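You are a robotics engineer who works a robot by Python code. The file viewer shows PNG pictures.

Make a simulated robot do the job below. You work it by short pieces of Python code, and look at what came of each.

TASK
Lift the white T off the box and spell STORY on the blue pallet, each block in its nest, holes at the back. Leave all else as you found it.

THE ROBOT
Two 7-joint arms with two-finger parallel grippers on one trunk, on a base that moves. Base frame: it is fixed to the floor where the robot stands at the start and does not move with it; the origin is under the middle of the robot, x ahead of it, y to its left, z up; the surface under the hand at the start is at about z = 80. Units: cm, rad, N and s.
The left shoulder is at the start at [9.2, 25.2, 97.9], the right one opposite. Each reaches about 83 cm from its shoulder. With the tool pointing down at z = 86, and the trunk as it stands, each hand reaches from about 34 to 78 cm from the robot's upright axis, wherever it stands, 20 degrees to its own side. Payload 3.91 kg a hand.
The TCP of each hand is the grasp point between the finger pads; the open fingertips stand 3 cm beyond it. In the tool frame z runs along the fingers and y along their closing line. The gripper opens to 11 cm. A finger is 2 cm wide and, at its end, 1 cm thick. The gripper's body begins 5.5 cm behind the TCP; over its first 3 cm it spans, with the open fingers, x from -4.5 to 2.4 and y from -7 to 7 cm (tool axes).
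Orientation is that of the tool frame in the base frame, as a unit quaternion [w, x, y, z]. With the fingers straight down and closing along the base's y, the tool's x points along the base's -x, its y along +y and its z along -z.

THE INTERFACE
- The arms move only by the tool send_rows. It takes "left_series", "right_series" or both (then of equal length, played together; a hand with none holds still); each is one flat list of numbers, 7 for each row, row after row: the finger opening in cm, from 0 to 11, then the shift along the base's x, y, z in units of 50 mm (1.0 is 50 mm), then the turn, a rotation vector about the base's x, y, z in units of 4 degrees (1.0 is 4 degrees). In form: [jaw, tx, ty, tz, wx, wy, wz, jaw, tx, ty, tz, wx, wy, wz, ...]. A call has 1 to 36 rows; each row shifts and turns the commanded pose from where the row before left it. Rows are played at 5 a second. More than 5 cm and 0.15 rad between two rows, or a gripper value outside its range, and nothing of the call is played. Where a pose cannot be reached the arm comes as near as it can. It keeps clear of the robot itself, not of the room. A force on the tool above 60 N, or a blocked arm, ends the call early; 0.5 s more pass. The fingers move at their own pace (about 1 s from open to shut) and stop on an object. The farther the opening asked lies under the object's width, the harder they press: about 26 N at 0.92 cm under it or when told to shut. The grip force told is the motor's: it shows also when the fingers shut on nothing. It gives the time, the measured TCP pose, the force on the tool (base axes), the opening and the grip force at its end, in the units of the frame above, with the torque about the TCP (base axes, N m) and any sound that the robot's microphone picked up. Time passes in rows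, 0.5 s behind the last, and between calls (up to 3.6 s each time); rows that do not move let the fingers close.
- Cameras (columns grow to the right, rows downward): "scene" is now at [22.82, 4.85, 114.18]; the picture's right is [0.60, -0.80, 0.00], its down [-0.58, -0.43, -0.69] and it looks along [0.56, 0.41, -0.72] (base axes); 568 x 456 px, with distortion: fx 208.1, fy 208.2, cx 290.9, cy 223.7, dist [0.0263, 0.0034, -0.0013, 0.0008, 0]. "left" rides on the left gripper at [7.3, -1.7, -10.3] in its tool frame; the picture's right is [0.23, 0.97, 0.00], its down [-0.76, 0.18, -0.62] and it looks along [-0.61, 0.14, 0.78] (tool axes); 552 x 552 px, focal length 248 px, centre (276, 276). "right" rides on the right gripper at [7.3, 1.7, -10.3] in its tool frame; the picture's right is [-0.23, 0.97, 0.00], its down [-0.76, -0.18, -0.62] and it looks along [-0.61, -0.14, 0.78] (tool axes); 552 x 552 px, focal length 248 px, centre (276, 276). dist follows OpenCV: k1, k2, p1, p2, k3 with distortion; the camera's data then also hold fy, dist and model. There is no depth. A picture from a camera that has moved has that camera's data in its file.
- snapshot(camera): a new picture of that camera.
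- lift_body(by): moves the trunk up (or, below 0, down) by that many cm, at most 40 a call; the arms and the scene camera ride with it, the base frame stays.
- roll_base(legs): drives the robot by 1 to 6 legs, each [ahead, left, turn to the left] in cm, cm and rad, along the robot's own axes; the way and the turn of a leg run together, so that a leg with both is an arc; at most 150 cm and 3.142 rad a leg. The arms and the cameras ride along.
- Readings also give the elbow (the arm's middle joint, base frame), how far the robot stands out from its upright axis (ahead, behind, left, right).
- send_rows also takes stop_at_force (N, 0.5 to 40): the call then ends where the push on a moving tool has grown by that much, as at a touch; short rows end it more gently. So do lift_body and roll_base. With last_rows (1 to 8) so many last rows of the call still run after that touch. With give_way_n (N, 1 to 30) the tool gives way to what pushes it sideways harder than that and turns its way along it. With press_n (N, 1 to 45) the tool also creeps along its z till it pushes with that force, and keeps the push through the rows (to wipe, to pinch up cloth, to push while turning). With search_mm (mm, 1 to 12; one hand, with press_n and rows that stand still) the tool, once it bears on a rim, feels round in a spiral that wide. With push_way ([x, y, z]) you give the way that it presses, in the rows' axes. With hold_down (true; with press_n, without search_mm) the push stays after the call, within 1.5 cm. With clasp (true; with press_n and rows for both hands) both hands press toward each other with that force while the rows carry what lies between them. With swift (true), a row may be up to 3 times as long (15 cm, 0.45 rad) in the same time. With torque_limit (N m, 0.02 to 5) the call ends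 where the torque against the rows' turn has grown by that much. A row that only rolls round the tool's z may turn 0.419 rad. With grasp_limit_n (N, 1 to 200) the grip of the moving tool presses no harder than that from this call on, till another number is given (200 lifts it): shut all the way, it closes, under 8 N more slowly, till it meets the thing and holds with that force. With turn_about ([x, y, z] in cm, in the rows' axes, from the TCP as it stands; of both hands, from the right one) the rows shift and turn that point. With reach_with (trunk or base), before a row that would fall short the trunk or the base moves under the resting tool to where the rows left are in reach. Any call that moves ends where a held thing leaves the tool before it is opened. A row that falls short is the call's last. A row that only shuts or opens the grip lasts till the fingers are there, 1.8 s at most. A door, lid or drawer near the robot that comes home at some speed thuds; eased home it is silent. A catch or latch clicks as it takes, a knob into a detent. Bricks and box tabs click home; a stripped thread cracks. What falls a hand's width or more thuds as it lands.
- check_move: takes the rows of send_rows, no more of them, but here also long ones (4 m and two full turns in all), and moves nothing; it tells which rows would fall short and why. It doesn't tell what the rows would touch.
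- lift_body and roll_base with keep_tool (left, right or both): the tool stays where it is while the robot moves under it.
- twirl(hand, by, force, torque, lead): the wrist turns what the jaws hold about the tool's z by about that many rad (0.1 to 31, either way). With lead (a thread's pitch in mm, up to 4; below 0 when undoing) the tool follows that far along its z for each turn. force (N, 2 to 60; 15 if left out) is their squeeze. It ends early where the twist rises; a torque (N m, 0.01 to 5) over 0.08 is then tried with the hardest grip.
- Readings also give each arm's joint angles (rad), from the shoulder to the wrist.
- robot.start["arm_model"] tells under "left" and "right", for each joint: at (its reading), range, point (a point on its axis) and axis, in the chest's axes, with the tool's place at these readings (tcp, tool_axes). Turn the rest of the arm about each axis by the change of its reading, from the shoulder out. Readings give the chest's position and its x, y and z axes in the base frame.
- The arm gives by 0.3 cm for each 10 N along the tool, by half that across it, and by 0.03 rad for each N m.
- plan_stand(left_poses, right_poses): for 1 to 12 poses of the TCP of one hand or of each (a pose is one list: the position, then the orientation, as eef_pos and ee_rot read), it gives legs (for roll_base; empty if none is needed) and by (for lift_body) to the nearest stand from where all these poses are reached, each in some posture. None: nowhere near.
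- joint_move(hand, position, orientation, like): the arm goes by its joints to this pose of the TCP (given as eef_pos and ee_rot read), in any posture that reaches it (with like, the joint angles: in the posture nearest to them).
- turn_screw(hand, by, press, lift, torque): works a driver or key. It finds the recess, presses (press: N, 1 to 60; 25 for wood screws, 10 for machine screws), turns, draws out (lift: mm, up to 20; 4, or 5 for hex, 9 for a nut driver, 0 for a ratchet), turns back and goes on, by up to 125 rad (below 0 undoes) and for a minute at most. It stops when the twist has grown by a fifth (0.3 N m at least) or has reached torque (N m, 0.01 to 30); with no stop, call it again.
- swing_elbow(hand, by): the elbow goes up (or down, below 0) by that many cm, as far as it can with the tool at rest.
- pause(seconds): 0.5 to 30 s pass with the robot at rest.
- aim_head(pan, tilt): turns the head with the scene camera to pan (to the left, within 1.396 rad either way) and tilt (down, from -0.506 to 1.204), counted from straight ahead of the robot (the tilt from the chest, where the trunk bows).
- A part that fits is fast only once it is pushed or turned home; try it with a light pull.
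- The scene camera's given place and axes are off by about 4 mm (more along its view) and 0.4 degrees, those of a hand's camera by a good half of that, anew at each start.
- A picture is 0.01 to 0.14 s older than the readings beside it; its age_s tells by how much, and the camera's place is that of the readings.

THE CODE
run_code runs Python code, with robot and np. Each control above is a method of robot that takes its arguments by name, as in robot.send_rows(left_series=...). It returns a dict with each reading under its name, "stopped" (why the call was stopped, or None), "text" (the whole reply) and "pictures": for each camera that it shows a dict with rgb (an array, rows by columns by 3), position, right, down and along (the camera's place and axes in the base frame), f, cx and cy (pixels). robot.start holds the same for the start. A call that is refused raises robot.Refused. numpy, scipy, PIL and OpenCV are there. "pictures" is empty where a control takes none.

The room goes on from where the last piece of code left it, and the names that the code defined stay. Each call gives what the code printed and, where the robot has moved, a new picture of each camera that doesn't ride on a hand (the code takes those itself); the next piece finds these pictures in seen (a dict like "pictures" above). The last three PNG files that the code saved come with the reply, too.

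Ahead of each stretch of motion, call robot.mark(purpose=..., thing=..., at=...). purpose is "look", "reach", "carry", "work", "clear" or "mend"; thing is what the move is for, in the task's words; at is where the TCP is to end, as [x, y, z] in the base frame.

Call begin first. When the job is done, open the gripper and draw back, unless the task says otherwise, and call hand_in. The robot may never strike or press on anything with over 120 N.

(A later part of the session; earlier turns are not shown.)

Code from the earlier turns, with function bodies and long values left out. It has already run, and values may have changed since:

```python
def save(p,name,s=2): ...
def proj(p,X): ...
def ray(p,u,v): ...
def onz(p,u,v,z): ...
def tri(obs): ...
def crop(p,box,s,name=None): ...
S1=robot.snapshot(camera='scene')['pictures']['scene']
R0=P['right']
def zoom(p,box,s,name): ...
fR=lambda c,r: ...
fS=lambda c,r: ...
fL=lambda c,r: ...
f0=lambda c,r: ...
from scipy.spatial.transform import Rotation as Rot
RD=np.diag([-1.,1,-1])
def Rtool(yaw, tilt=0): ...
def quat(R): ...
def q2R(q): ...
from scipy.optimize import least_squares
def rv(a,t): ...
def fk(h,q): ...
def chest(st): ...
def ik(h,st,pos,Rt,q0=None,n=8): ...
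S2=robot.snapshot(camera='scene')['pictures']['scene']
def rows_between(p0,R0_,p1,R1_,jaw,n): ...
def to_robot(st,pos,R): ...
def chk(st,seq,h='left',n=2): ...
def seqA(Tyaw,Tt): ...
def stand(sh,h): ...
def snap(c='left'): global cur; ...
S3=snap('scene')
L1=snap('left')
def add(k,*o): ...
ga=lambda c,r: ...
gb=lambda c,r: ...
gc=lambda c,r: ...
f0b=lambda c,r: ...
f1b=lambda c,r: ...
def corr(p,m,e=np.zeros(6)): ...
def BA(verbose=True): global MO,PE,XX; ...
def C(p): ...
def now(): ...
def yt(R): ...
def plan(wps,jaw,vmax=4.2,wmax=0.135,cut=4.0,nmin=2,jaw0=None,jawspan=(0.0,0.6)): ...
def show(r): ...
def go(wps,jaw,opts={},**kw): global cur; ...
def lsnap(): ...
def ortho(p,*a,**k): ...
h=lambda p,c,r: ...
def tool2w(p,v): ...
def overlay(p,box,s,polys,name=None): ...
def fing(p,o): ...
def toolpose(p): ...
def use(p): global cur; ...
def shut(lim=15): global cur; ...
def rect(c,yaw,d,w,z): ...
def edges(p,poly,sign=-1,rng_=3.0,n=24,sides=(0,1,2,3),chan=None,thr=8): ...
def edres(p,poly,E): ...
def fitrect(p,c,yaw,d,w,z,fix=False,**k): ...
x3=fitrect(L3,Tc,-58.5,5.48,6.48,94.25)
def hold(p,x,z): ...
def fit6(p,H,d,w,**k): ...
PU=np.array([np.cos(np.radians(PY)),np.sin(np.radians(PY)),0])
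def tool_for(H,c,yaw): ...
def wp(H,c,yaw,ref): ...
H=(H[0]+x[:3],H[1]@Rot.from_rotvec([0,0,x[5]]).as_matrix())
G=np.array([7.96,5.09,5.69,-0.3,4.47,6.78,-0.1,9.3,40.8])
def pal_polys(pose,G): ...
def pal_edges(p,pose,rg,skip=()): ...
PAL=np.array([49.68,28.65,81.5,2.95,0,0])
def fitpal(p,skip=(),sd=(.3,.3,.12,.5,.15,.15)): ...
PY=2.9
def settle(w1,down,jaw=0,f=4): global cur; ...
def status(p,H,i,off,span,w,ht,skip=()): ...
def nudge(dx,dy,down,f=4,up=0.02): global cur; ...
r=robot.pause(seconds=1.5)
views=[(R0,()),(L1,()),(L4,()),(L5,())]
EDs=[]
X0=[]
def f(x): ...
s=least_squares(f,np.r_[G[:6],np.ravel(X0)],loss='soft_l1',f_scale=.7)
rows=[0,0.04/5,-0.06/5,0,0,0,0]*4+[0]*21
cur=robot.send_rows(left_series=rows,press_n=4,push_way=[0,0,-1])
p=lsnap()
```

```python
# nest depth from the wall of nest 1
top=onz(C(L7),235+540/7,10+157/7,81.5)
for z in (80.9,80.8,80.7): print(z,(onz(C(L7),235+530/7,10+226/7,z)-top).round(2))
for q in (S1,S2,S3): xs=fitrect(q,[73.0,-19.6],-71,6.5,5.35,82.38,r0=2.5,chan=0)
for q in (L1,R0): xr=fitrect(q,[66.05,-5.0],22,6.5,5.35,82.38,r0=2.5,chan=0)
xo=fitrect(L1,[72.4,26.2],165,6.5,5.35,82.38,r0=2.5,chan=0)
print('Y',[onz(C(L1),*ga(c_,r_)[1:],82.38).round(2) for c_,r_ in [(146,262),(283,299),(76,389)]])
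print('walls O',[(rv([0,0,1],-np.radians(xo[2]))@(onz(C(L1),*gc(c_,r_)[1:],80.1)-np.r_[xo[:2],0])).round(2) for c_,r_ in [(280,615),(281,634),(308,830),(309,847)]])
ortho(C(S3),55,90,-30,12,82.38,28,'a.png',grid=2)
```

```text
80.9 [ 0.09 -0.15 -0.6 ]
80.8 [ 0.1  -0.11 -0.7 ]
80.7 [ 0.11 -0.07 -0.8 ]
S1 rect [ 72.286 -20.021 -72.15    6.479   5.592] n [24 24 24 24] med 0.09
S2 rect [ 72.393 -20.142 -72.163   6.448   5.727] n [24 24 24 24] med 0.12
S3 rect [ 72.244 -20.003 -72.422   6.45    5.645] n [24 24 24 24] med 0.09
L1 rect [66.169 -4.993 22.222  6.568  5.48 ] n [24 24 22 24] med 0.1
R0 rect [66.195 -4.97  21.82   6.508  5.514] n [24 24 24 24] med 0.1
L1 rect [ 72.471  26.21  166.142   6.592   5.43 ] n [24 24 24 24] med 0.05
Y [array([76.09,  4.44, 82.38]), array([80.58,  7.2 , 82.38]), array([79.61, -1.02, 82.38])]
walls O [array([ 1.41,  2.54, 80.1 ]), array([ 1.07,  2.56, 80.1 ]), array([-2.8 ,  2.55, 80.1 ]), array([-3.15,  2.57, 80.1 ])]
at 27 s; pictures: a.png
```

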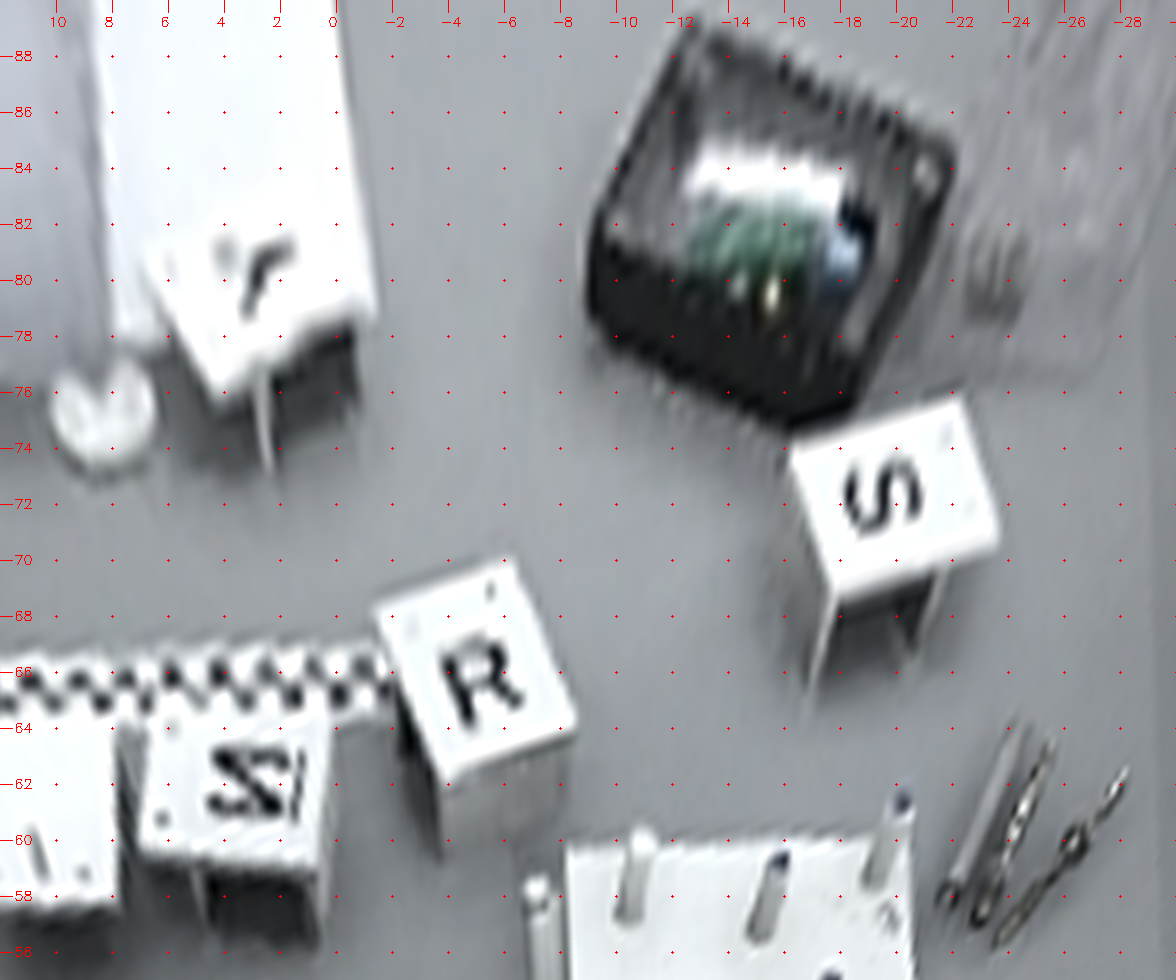

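```python
def release(o):
    global cur
    cur=robot.send_rows(left_series=[o,0,0,0,0,0,0]);show(cur)
t,_=now()
wps=[(t+[0,-0.8,4.5],-87,-14),([62,10,91],-80,-7),([72.1,-19.2,88.2],-72.2,0)]
print(robot.check_move(left_series=plan(wps,7.5,cut=2.5))['text'])
robot.mark(purpose="clear",thing="white T in nest 2",at=list(map(float,wps[0][0])))
release(7.4)
p=lsnap();zoom(p,(170,140,390,330),5,'c.png')
robot.mark(purpose="reach",thing="block S",at=[72.1,-19.2,84.4])
go(wps,7.4,cut=2.5)
p=lsnap();save(p,'a.png',2)
xs=fitrect(p,[72.35,-20.05],-72.2,6.5,5.4,82.38,r0=6,chan=0)
```

```text
every row is in reach
stopped None | pos [49.69, 36.21, 85.16] ypr [-87.23 -14.87  -0.05] F [0.9, 0.9, 0.0] M [0.0, -0.03, 0.04] open 7.41 grip 0.0 
  q [1.946, 2.55, -1.342, 2.262, 1.592, -1.656, -0.867] elbow [23.68, 47.48, 105.64] {'left_mean force': [-0.21, 0.4, -0.01], 'right_mean force': [0.16, -0.43, -0.41], "left joints allow a turn about the tool's z of": [2.094, -3.84]}
L10
18 rows stopped None | pos [71.8, -19.19, 87.95] ypr [-72.34  -0.04   0.25] F [-0.2, 0.1, 0.1] M [0.0, 0.01, 0.04] open 7.41 grip 0.0 
  q [-0.499, 2.524, 0.822, 0.805, 2.154, -1.485, -0.307] elbow [51.91, 4.29, 108.22] {"left joints allow a turn about the tool's z of": [2.618, -3.316]}
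L11
L11 rect [ 72.44  -19.936 -72.857   6.418   5.298] n [24 24 24 24] med 0.09
at 32 s; pictures: scene, c.png, a.png
```

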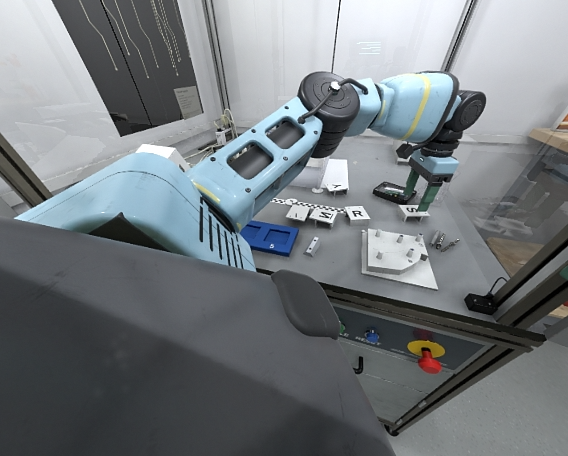

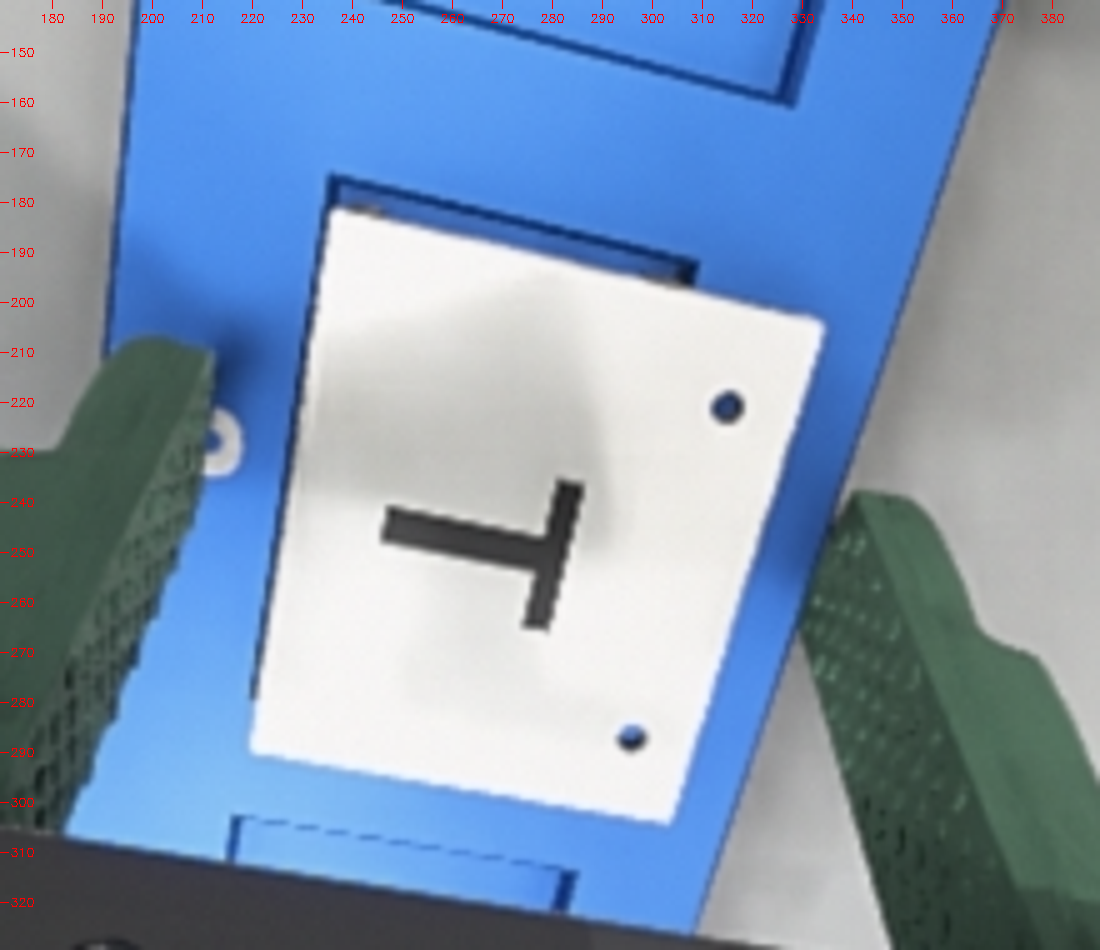

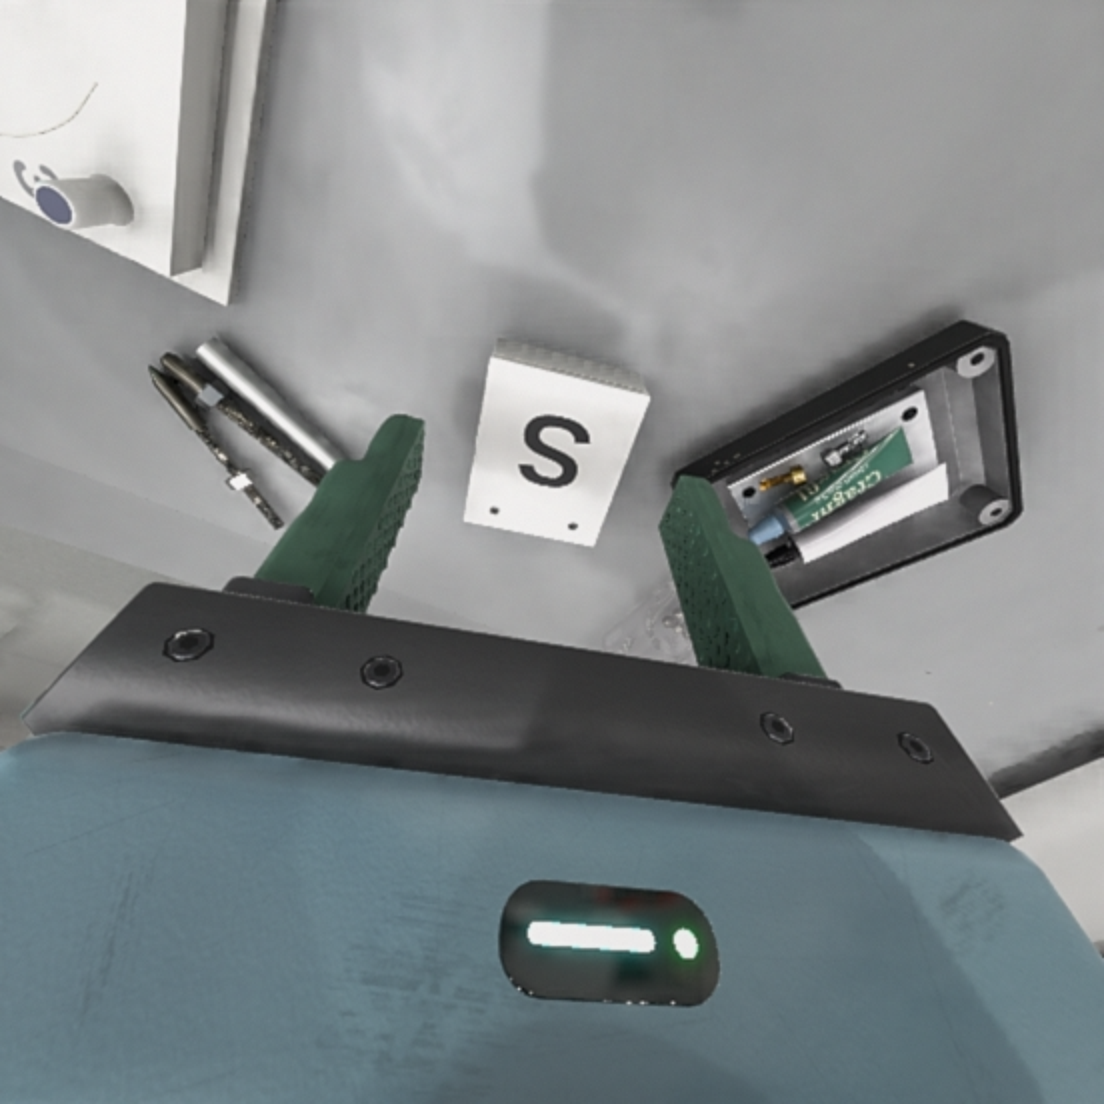

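```python
def udir(a): return np.array([np.cos(np.radians(a)),np.sin(np.radians(a)),0])
xs=fitrect(L11,xs[:2],xs[2],6.5,5.4,82.28,r0=3,chan=0)
use(L11)
g=np.r_[xs[:2],84.28]-0.8*udir(xs[2]);print(g)
if go([(g,xs[2],0)],6.8,vmax=2.0): shut(20)
p=lsnap();save(p,'a.png',2);zoom(p,(200,170,360,330),7,'b.png')
xs2=fitrect(p,xs[:2],xs[2],6.5,5.4,82.28,r0=6,chan=0);print(toolpose(p)[0])
```

```text
L11 rect [ 72.467 -19.983 -72.852   6.458   5.332] n [24 24 24 24] med 0.09
tool by picture [ 71.91 -18.95  87.95] [-72.21   0.07   0.22]
[ 72.23120432 -19.21848367  84.28      ]
4 rows stopped None | pos [72.59, -19.49, 84.36] ypr [-72.75  -0.12  -0.23] F [0.0, -0.1, 0.3] M [0.02, -0.03, 0.03] open 6.82 grip 0.0 
  q [-0.578, 2.531, 0.833, 0.763, 2.161, -1.44, -0.344] elbow [52.46, 3.75, 105.69] {"left joints allow a turn about the tool's z of": [2.618, -3.316]}
stopped None | pos [72.58, -19.5, 84.39] ypr [-72.75  -0.12  -0.23] F [-0.1, 0.4, -0.1] M [0.01, -0.02, -0.04] open 5.21 grip 17.9 
  q [-0.576, 2.531, 0.833, 0.763, 2.161, -1.44, -0.342] elbow [52.46, 3.75, 105.69] {'left_mean force': [0.03, -0.09, 0.12], 'right_mean force': [0.09, -0.04, 0.08], "left joints allow a turn about the tool's z of": [2.618, -3.316]}
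L12
L12 rect [ 72.744 -20.046 -72.816   6.52    5.602] n [24 11 24 24] med 0.09
[ 72.62891356 -19.3198496   84.51662368]
at 35 s; pictures: scene, a.png, b.png
```

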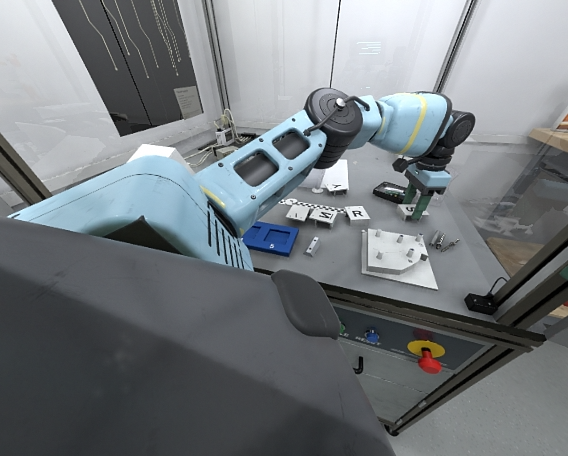

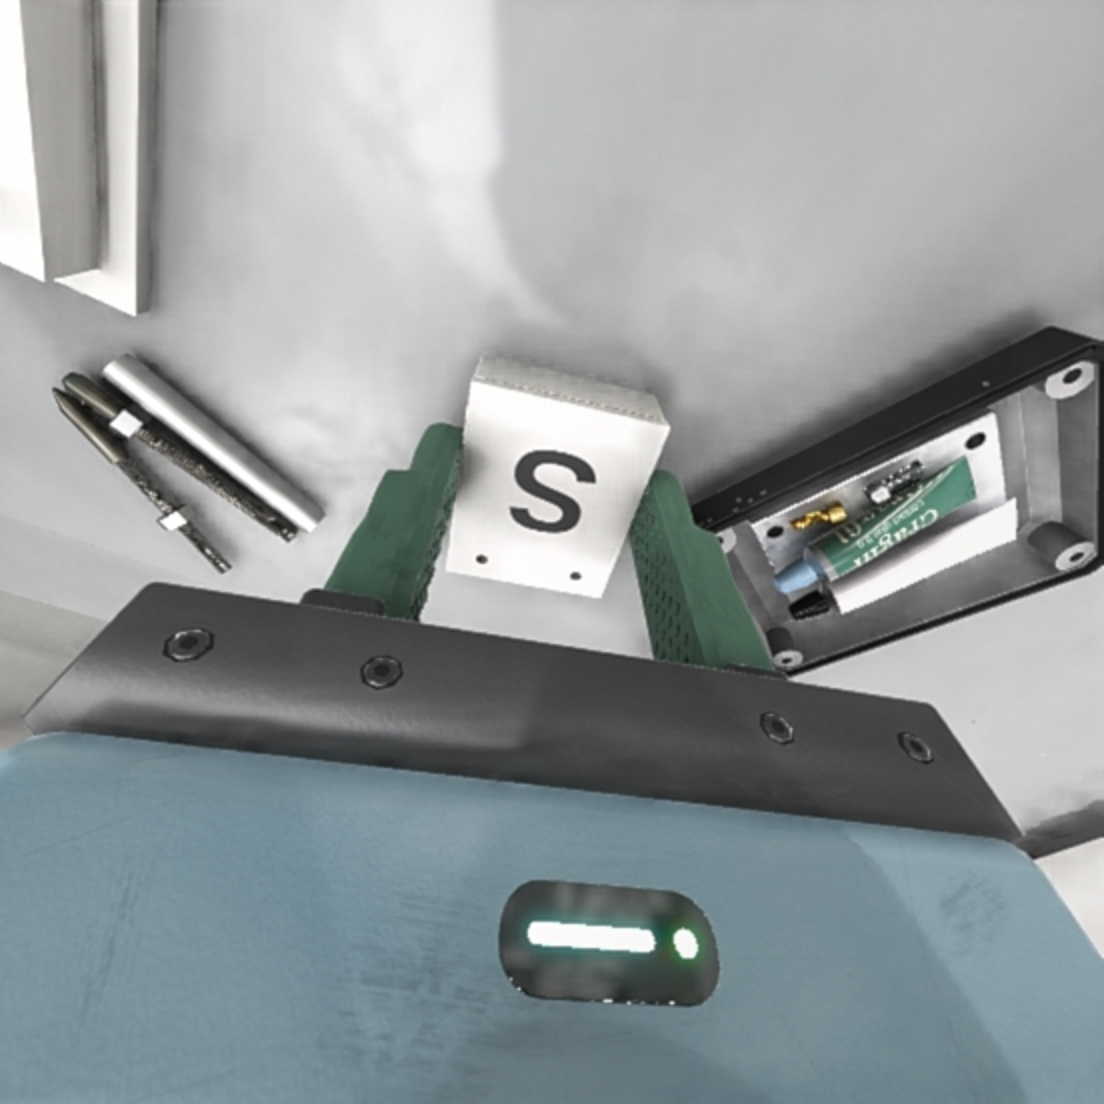

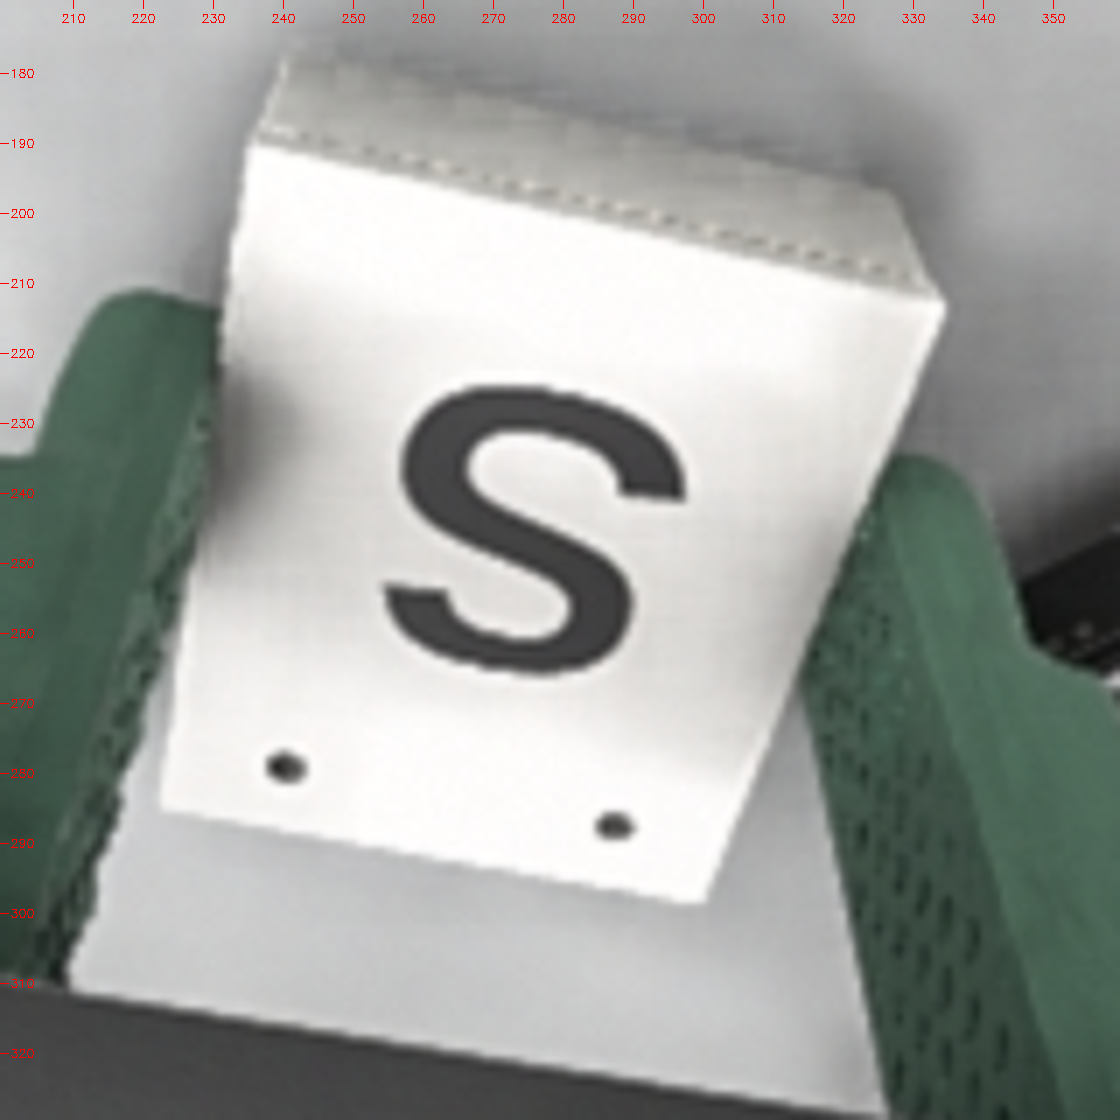

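```python
BD,BW=6.46,5.34
def fitblock(p,corners_px,d=BD,w=BW,z0=82.3):
    # corners FL FR BR BL in picture px
    cs=np.array([onz(C(p),*c,z0) for c in corners_px]);u=cs[2]+cs[3]-cs[0]-cs[1]
    x=np.r_[cs.mean(0)[:2],np.degrees(np.arctan2(u[1],u[0])),z0]
    for rg in (3,2,2):
        E=edges(p,rect(x[:2],x[2],d,w,x[3]),rng_=rg,chan=0,thr=5)
        s=least_squares(lambda x:edres(p,rect(x[:2],x[2],d,w,x[3]),E),x,loss='soft_l1',f_scale=.3);x=s.x
    print(p['name'],'block',x.round(3),np.bincount(E[:,0].astype(int)),np.median(abs(s.fun)).round(2));return x
zz=lambda c,r:(200+c/7,170+r/7)
xb=fitblock(L12,[zz(948,303),zz(250,145),zz(161,808),zz(703,905)])
fitrect(L12,xb[:2],xb[2],BD,BW,xb[3],r0=2,chan=0)
H=hold(L12,xb,xb[3]);print(H[0],Rot.from_matrix(RD@H[1]).as_euler('ZYX',degrees=True))
for ht in (2.1,2.25,2.4): print(ht,[(rv([0,0,1],-np.radians(xb[2]))@(onz(C(L12),*zz(c_,r_),xb[3]-ht)-np.r_[xb[:2],0])).round(2) for c_,r_ in [(284,54),(890,190)]])
# pallet outline from a close view
xp=fitpal(L5);Rp=Rot.from_euler('ZYX',xp[3:],degrees=True).as_matrix()
print('outline',[(Rp.T@(onz(C(L5),u/2,v/2,xp[2])-xp[:3])).round(2) for u,v in [(801,45),(427,5),(386,460),(685,2),(668,468)]])
PAL=np.array([49.70,28.70,81.52,2.92,0,0])
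n1=pal_polys(PAL,G)[0].mean(0);OFF=0.85;HT=2.25
w=wp(H,n1+OFF*PU+[0,0,HT+0.8],PY,0);print(w)
robot.mark(purpose="carry",thing="block S to nest 1 of the blue pallet",at=list(map(float,w[0]-[0,0,1.55])))
use(L12);t,_=now()
go([(t+[-0.5,0.5,4.6],-72,0),([53,22,89.6],-12,0),(np.r_[w[0][:2],89.5],*w[1:]),w],0,cut=3)
p=lsnap();save(p,'a.png',2)
```

```text
L12 block [ 72.829 -19.958 -72.856  82.369] [24 22 24 24] 0.1
L12 rect [ 72.829 -19.96  -72.834   6.473   5.329] n [24 21 24 24] med 0.1
[-0.66656357  0.01511555  2.14842366] [-0.04281534  0.05253141  0.34401897]
2.1 [array([-3.2 , -2.66, 80.27]), array([-3.28,  2.51, 80.27])]
2.25 [array([-3.15, -2.67, 80.12]), array([-3.24,  2.56, 80.12])]
2.4 [array([-3.1 , -2.68, 79.97]), array([-3.19,  2.6 , 79.97])]
L5 pallet [49.62  28.577 81.522  2.869  0.01   0.106] {1: 96, 2: 24, 3: 35} med 0.1
outline [array([ 4.5 , 20.36, -0.04]), array([-4.85, 18.74, -0.04]), array([-4.76,  7.35, -0.01]), array([ 1.29, 20.38, -0.04]), array([ 4.58,  9.05, -0.02])]
(array([49.06624225, 44.68717534, 86.71786667]), np.float64(2.9431299978118908), np.float64(0.05227337170486341), np.float64(-0.3440582765308453))
tool by picture [ 72.63 -19.32  84.52] [-72.81   0.05  -0.34]
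20 rows stopped None | pos [49.12, 44.92, 86.48] ypr [ 2.63 -0.23 -0.11] F [-0.1, 0.0, -0.7] M [0.0, -0.04, 0.01] open 5.21 grip 17.6 
  q [-0.902, 0.485, 1.812, 1.946, 1.646, -1.815, 0.267] elbow [19.39, 48.59, 98.0] {"left joints allow a turn about the tool's z of": [3.142, -2.618]}
L13
at 40 s; pictures: scene, a.png
```

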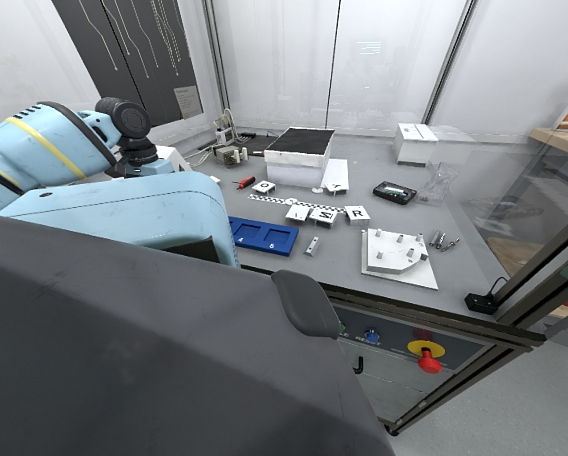

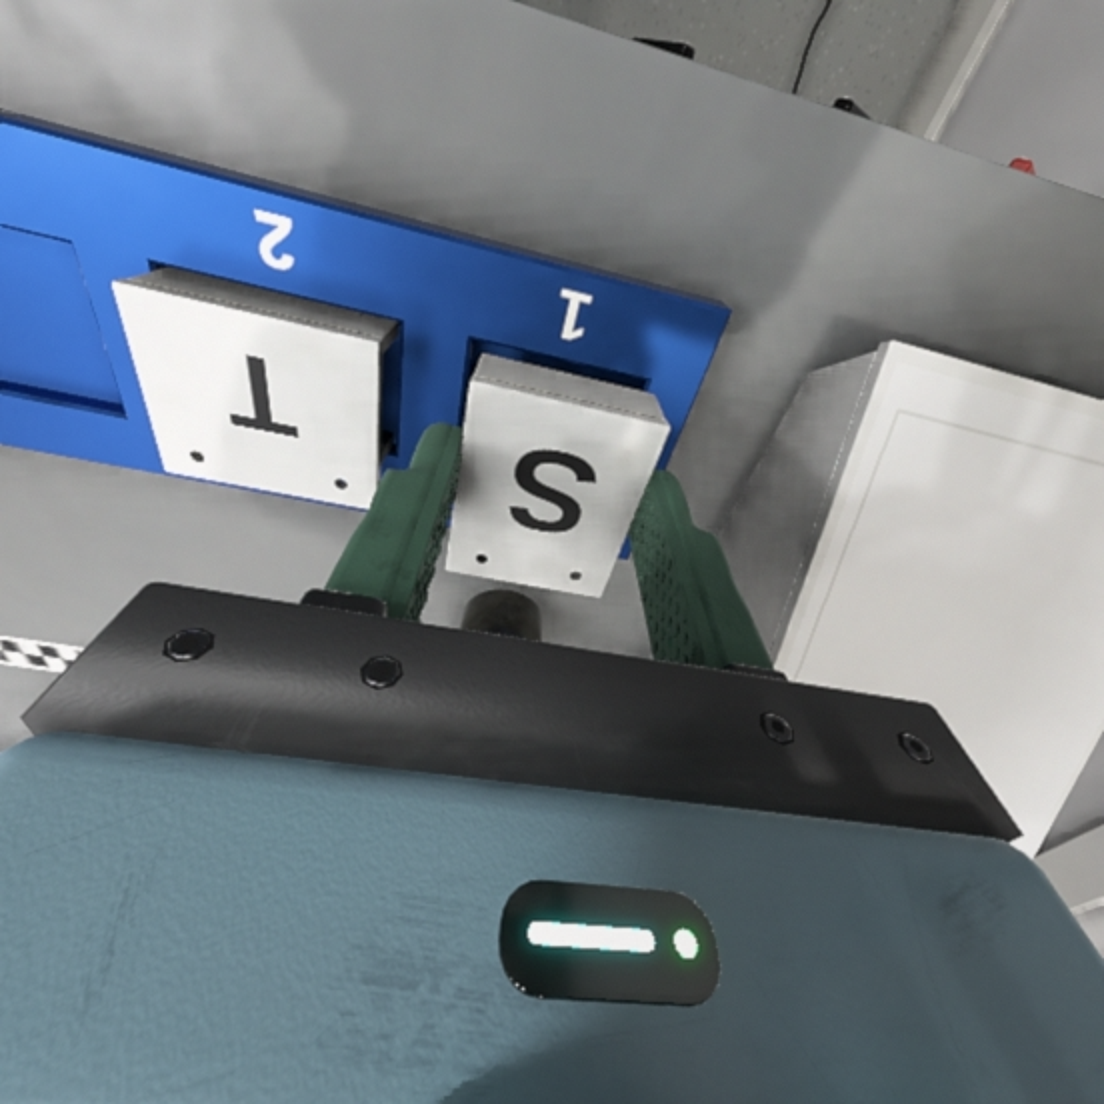

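```python
def gz(p,box,s,name,gam=0.6):
    q=dict(p);q['rgb']=(255*(p['rgb']/255.)**gam).astype(np.uint8);zoom(q,box,s,name)
gz(L13,(215,140,375,240),9,'a.png')
gz(L13,(0,95,215,260),6,'b.png')
fit6(L13,H,BD,BW,chan=0)
xp,n,fp=status(L13,H,1,OFF,4.75,5.34,HT,skip=(2,))
overlay(L13,(215,140,375,240),9,[fp]+pal_polys(xp,G)[:2],'c.png')
```

```text
6dof shift [ 0.023 -0.013 -0.021] rot deg [-0.16  0.11 -0.02] [24 24 24 24]
L13 pallet [49.716 28.83  81.635  2.987 -0.039 -0.008] {1: 30, 3: 42} med 0.1
nest [48.883 44.808 81.633] foot-nest [0.07  0.322 0.515] block ypr [2.75 0.21 0.18]
at 40 s; pictures: a.png, b.png, c.png
```

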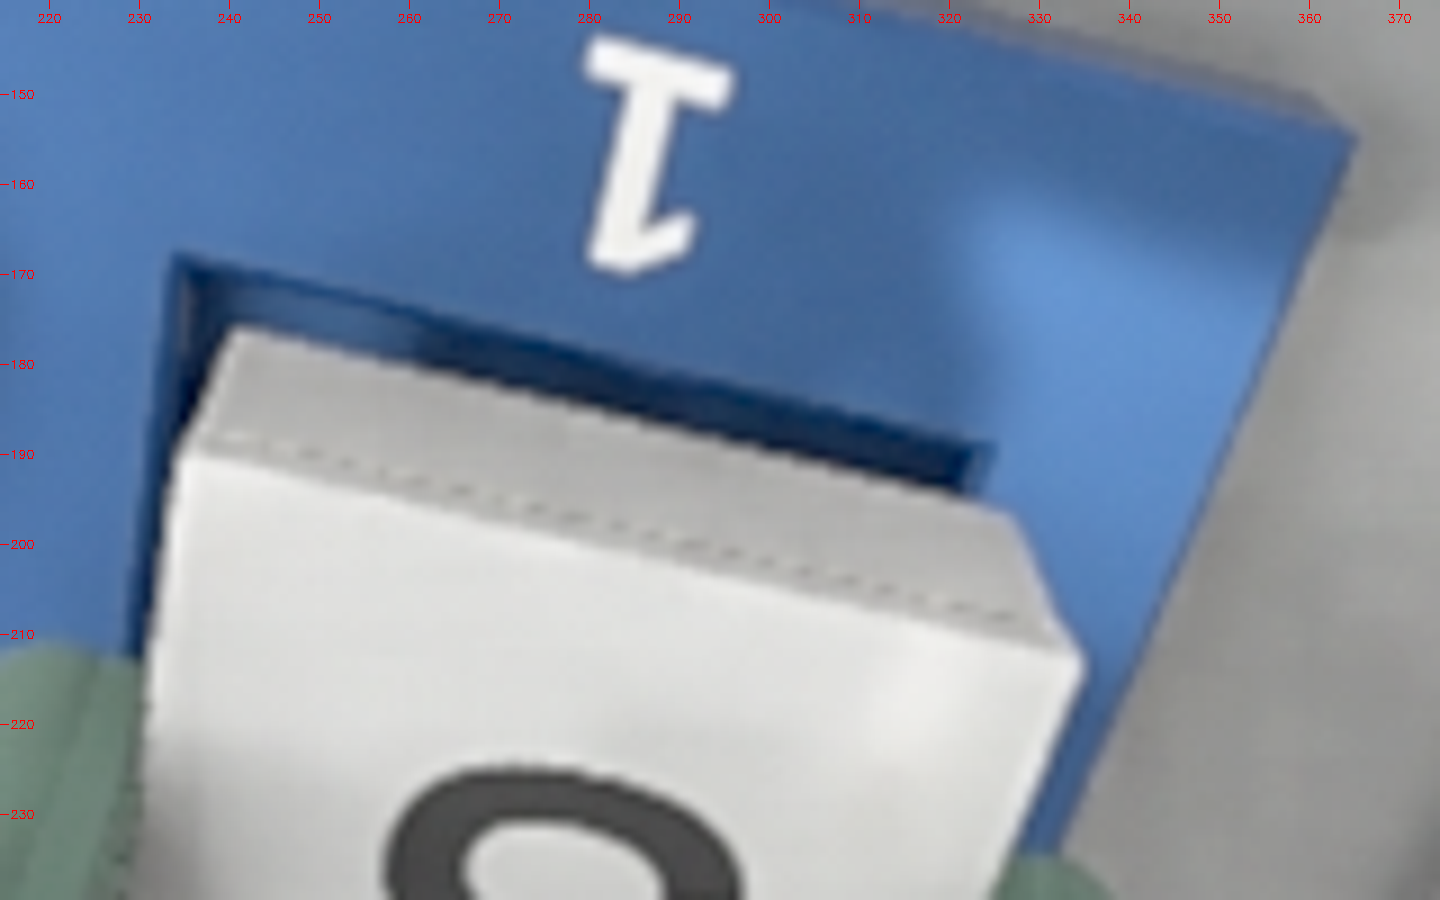

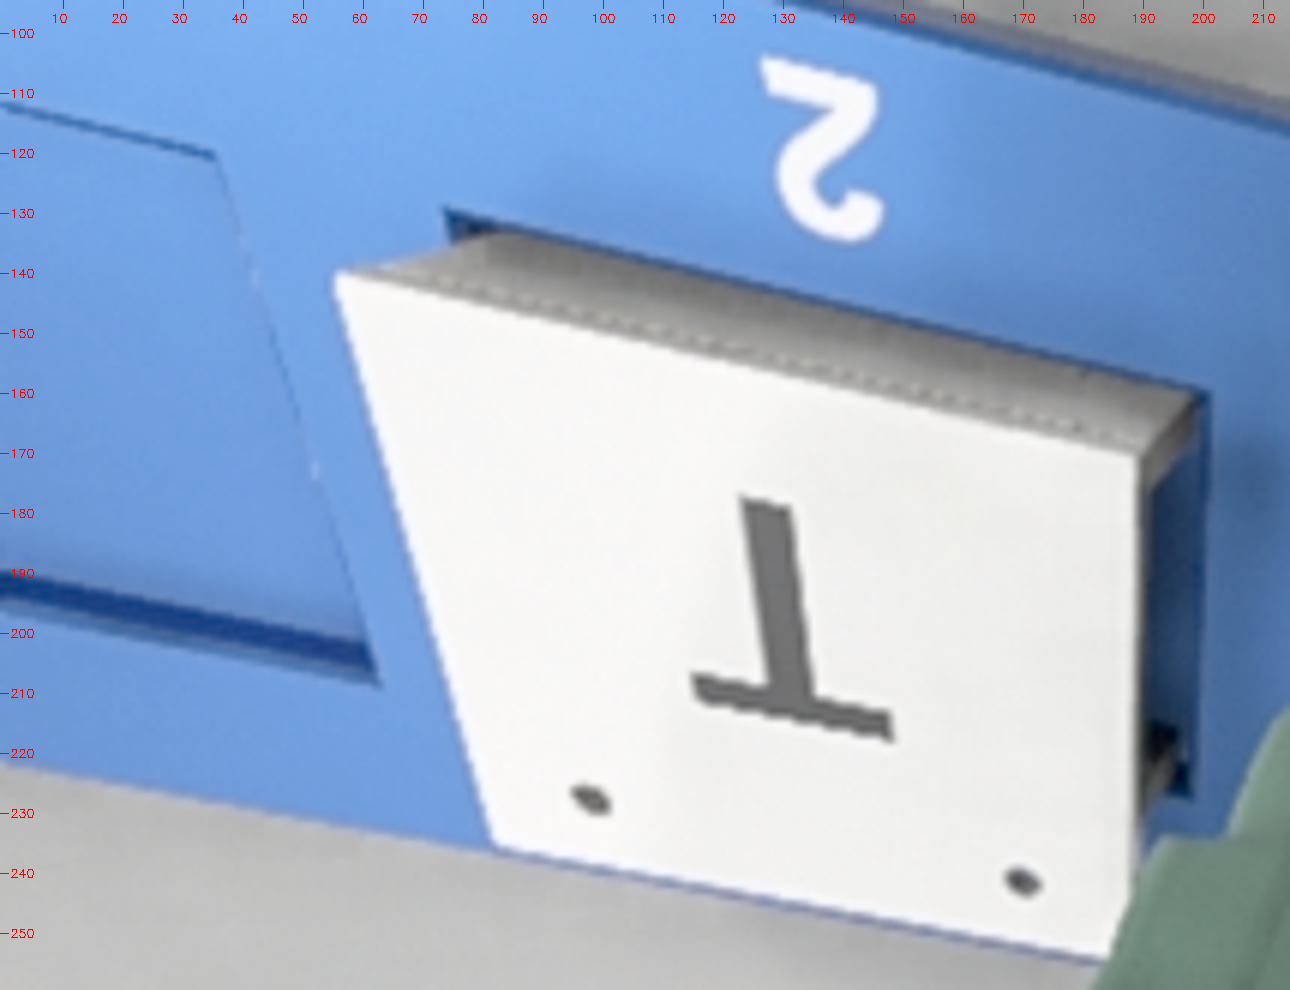

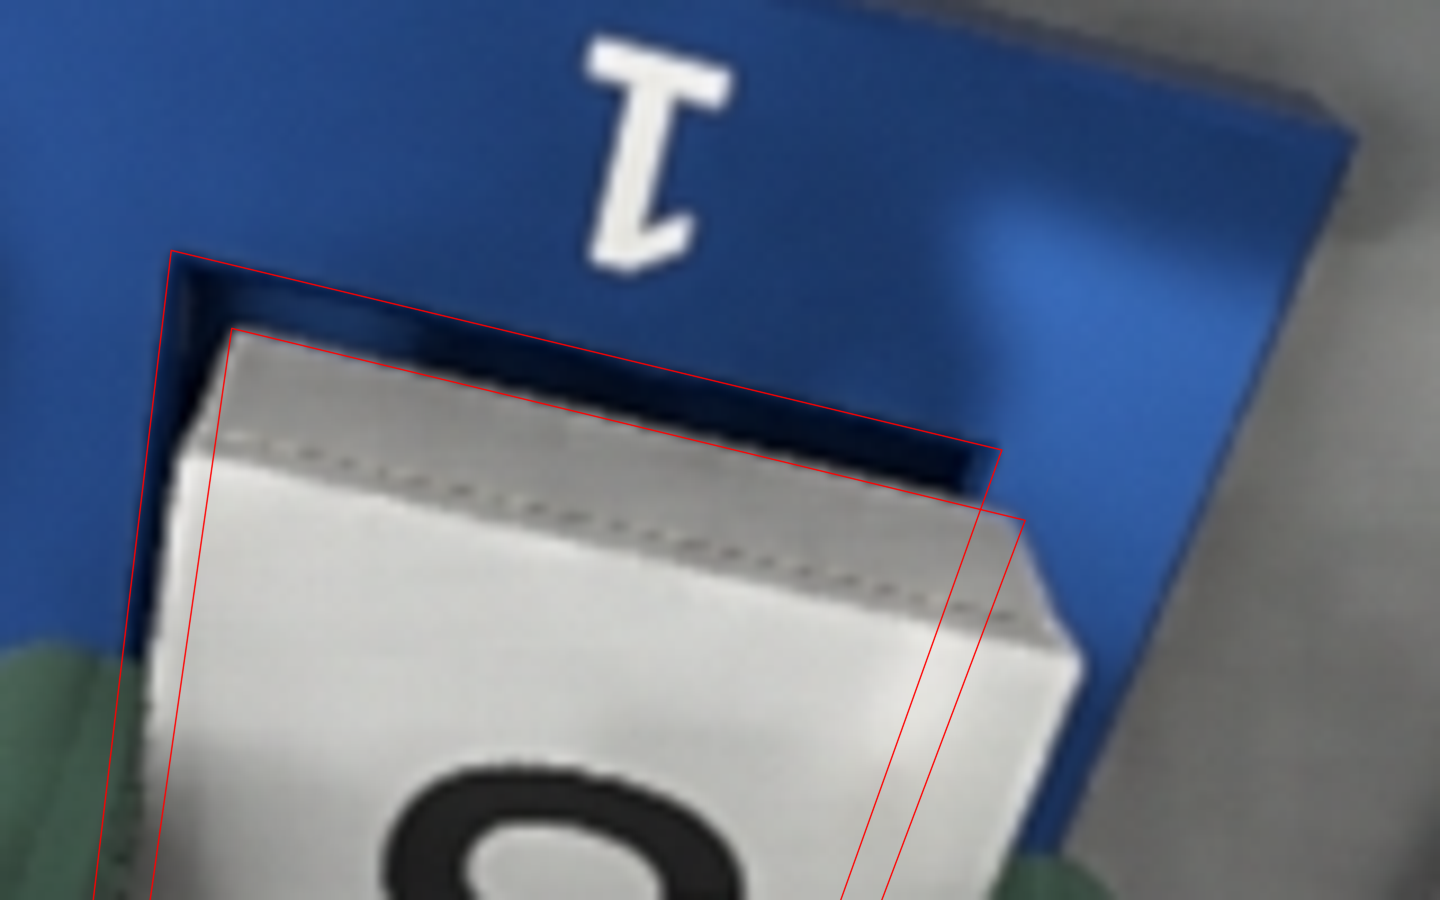

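```python
def lower(dx,dy,dyaw,h,f=5,extra=0.3):
    global cur
    d1=max(0,h-0.3);rest=h-d1+0.8+extra;n=int(np.ceil(rest/0.25))
    rows=[0,dx/5,dy/5,-d1/5,0,0,dyaw/4]+[0,0,0,-rest/n/5,0,0,0]*n
    cur=robot.send_rows(left_series=[float(v) for v in rows],stop_at_force=f);show(cur)
lower(-0.05,-0.29,0.22,0.52)
p=lsnap()
fit6(p,H,BD,BW,chan=0)
xp,n,fp=status(p,H,1,OFF,4.75,5.34,HT,skip=(2,))
gz(p,(40,100,380,310),4,'a.png')
```

```text
stopped stopped in row 5 (left hand): the force on the tool changed by as much as was asked; the commanded pose now lies on the row's line, as far along as the tool got | pos [48.95, 44.44, 85.96] ypr [ 3.21 -0.12 -0.11] F [0.6, -0.1, 0.1] M [-0.01, -0.02, -0.02] open 5.21 grip 17.7 
  q [-0.895, 0.478, 1.798, 1.969, 1.642, -1.806, 0.291] elbow [19.39, 48.67, 97.88] {"left joints allow a turn about the tool's z of": [3.316, -2.618], 'stopped in row 5 (left hand)': "the force on the tool changed by as much as was asked; the commanded pose now lies on the row's line, as far along as the tool got"}
L14
6dof shift [ 0.021 -0.009 -0.02 ] rot deg [-0.3   0.29 -0.06] [24 24 24 24]
L14 pallet [49.596 28.838 81.634  2.902 -0.042 -0.006] {3: 44} med 0.08
nest [48.786 44.818 81.632] foot-nest [-0.117 -0.187 -0.046] block ypr [3.19 0.16 0.25]
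at 41 s; pictures: scene, a.png
```

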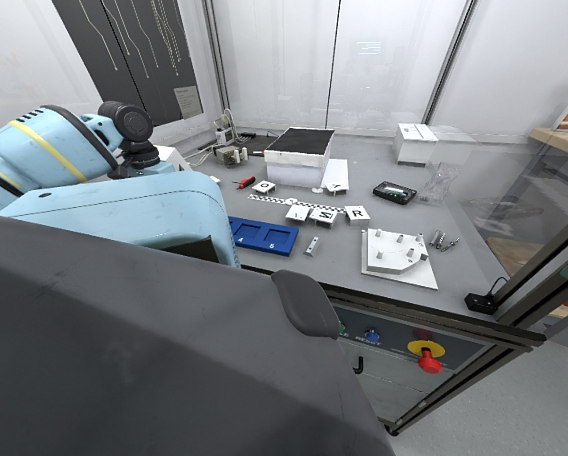

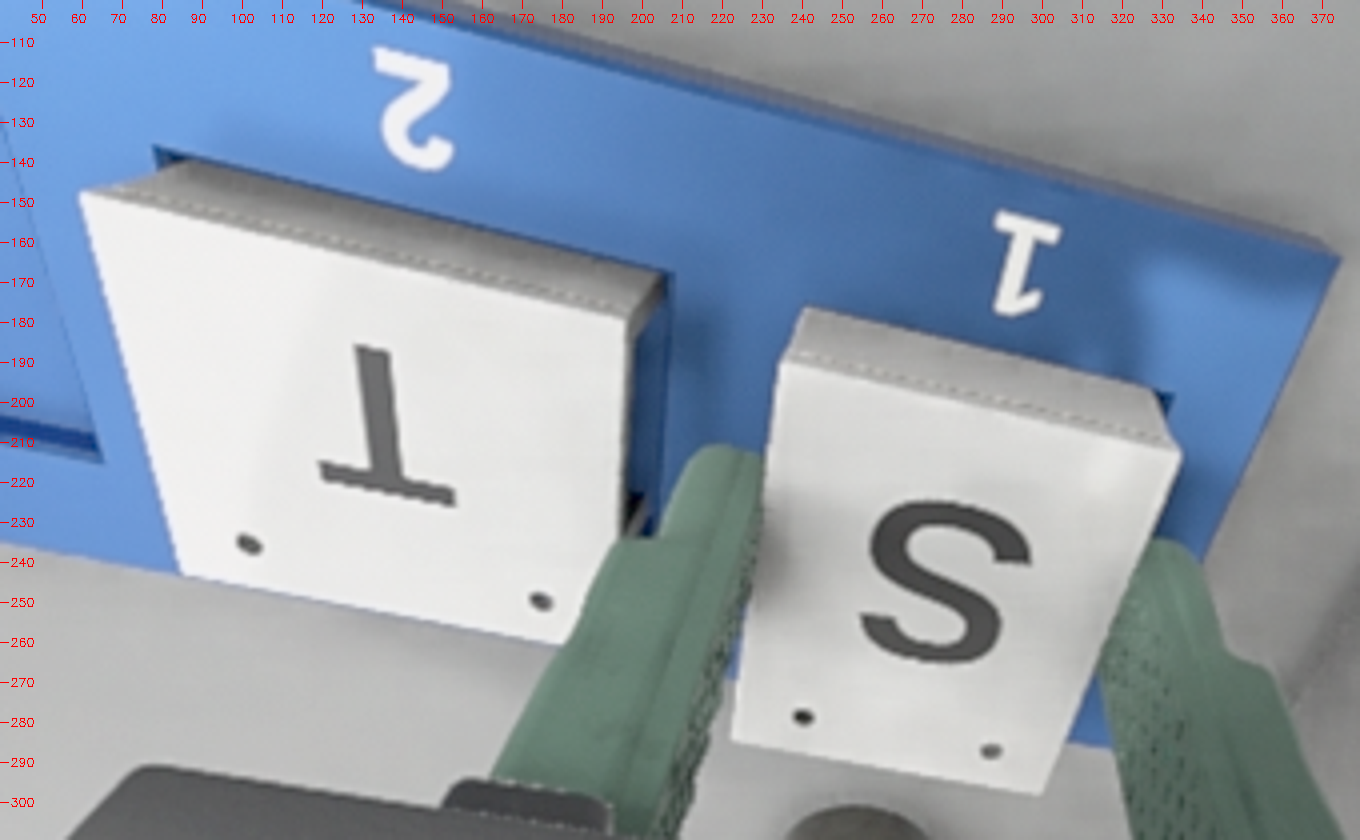

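```python
def slide(dx,dy,dyaw=0,f=3.5,n=3,still=3):
    global cur
    rows=[0,dx/n/5,dy/n/5,0,0,0,dyaw/n/4]*n+[0]*7*still
    cur=robot.send_rows(left_series=[float(v) for v in rows],press_n=f,push_way=[0,0,-1]);show(cur)
slide(0.16,0.22,-0.2)
p=lsnap()
fit6(p,H,BD,BW,chan=0)
xp,n,fp=status(p,H,1,OFF,4.75,5.34,HT,skip=(2,))
gz(p,(40,100,380,310),4,'a.png')
```

```text
stopped None | pos [48.97, 44.53, 85.65] ypr [ 3.21 -0.23 -0.11] F [0.0, 0.1, -1.2] M [0.0, 0.0, -0.03] open 5.21 grip 18.1 
  q [-0.892, 0.478, 1.787, 1.963, 1.634, -1.801, 0.286] elbow [19.51, 48.39, 97.62] {'left_mean force': [0.14, -0.13, -0.03], 'right_mean force': [-0.26, -0.05, 0.27], "left joints allow a turn about the tool's z of": [3.142, -2.618]}
L15
6dof shift [ 0.021 -0.008 -0.022] rot deg [-0.29  0.38 -0.08] [24 24 24 24]
L15 pallet [49.718 28.763 81.551  2.913 -0.017 -0.006] {3: 38} med 0.08
nest [48.905 44.742 81.549] foot-nest [-0.011 -0.025 -0.347] block ypr [3.18 0.18 0.21]
at 42 s; pictures: scene, a.png
```

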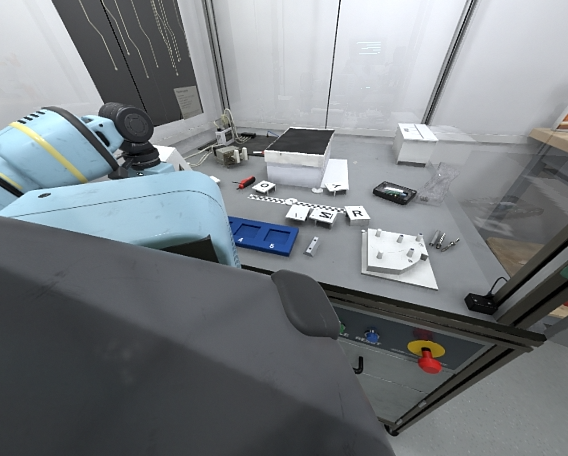

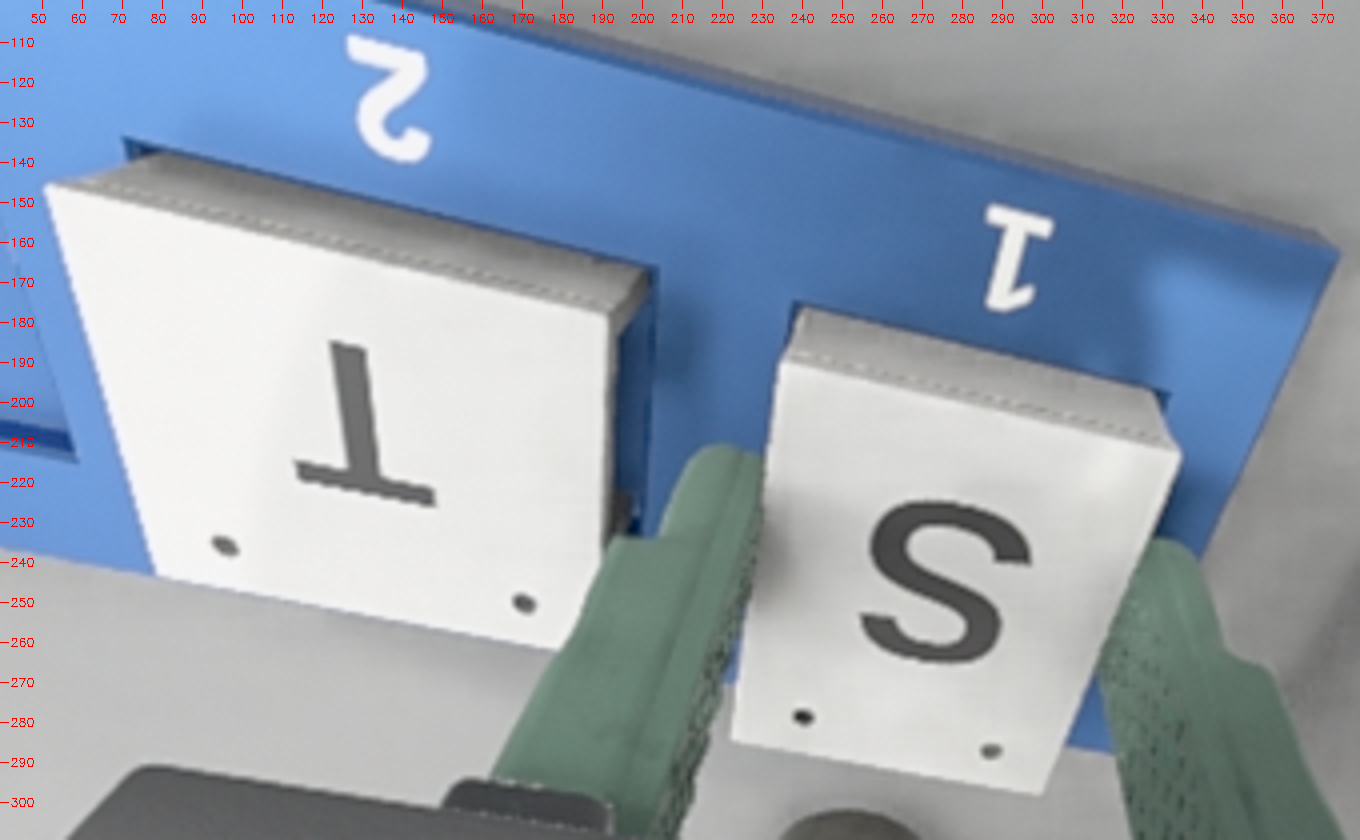

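```python
def down(d,f=4):
    global cur
    n=int(np.ceil(d/0.25));cur=robot.send_rows(left_series=[0,0,0,-d/n/5,0,0,0]*n,stop_at_force=f);show(cur)
down(0.7)
p=lsnap()
fit6(p,H,BD,BW,chan=0)
xp,n,fp=status(p,H,1,OFF,4.75,5.34,HT,skip=(2,))
gz(p,(20,100,380,310),4,'a.png')
```

```text
stopped stopped in row 3 (left hand): the force on the tool changed by as much as was asked; the commanded pose now lies on the row's line, as far along as the tool got | pos [49.07, 44.61, 85.32] ypr [ 3.21 -0.12 -0.23] F [-0.2, -0.8, 0.5] M [-0.02, -0.01, 0.0] open 5.21 grip 17.7 
  q [-0.887, 0.476, 1.777, 1.967, 1.628, -1.794, 0.284] elbow [19.25, 48.65, 97.59] {"left joints allow a turn about the tool's z of": [3.142, -2.618], 'stopped in row 3 (left hand)': "the force on the tool changed by as much as was asked; the commanded pose now lies on the row's line, as far along as the tool got"}
L16
6dof shift [ 0.023 -0.007 -0.025] rot deg [-0.29  0.34 -0.04] [24 24 24 24]
L16 pallet [49.725 28.722 81.598  2.856 -0.031 -0.005] {3: 39} med 0.09
nest [48.928 44.702 81.597] foot-nest [-0.041 -0.019 -0.708] block ypr [3.19 0.29 0.19]
at 44 s; pictures: scene, a.png
```

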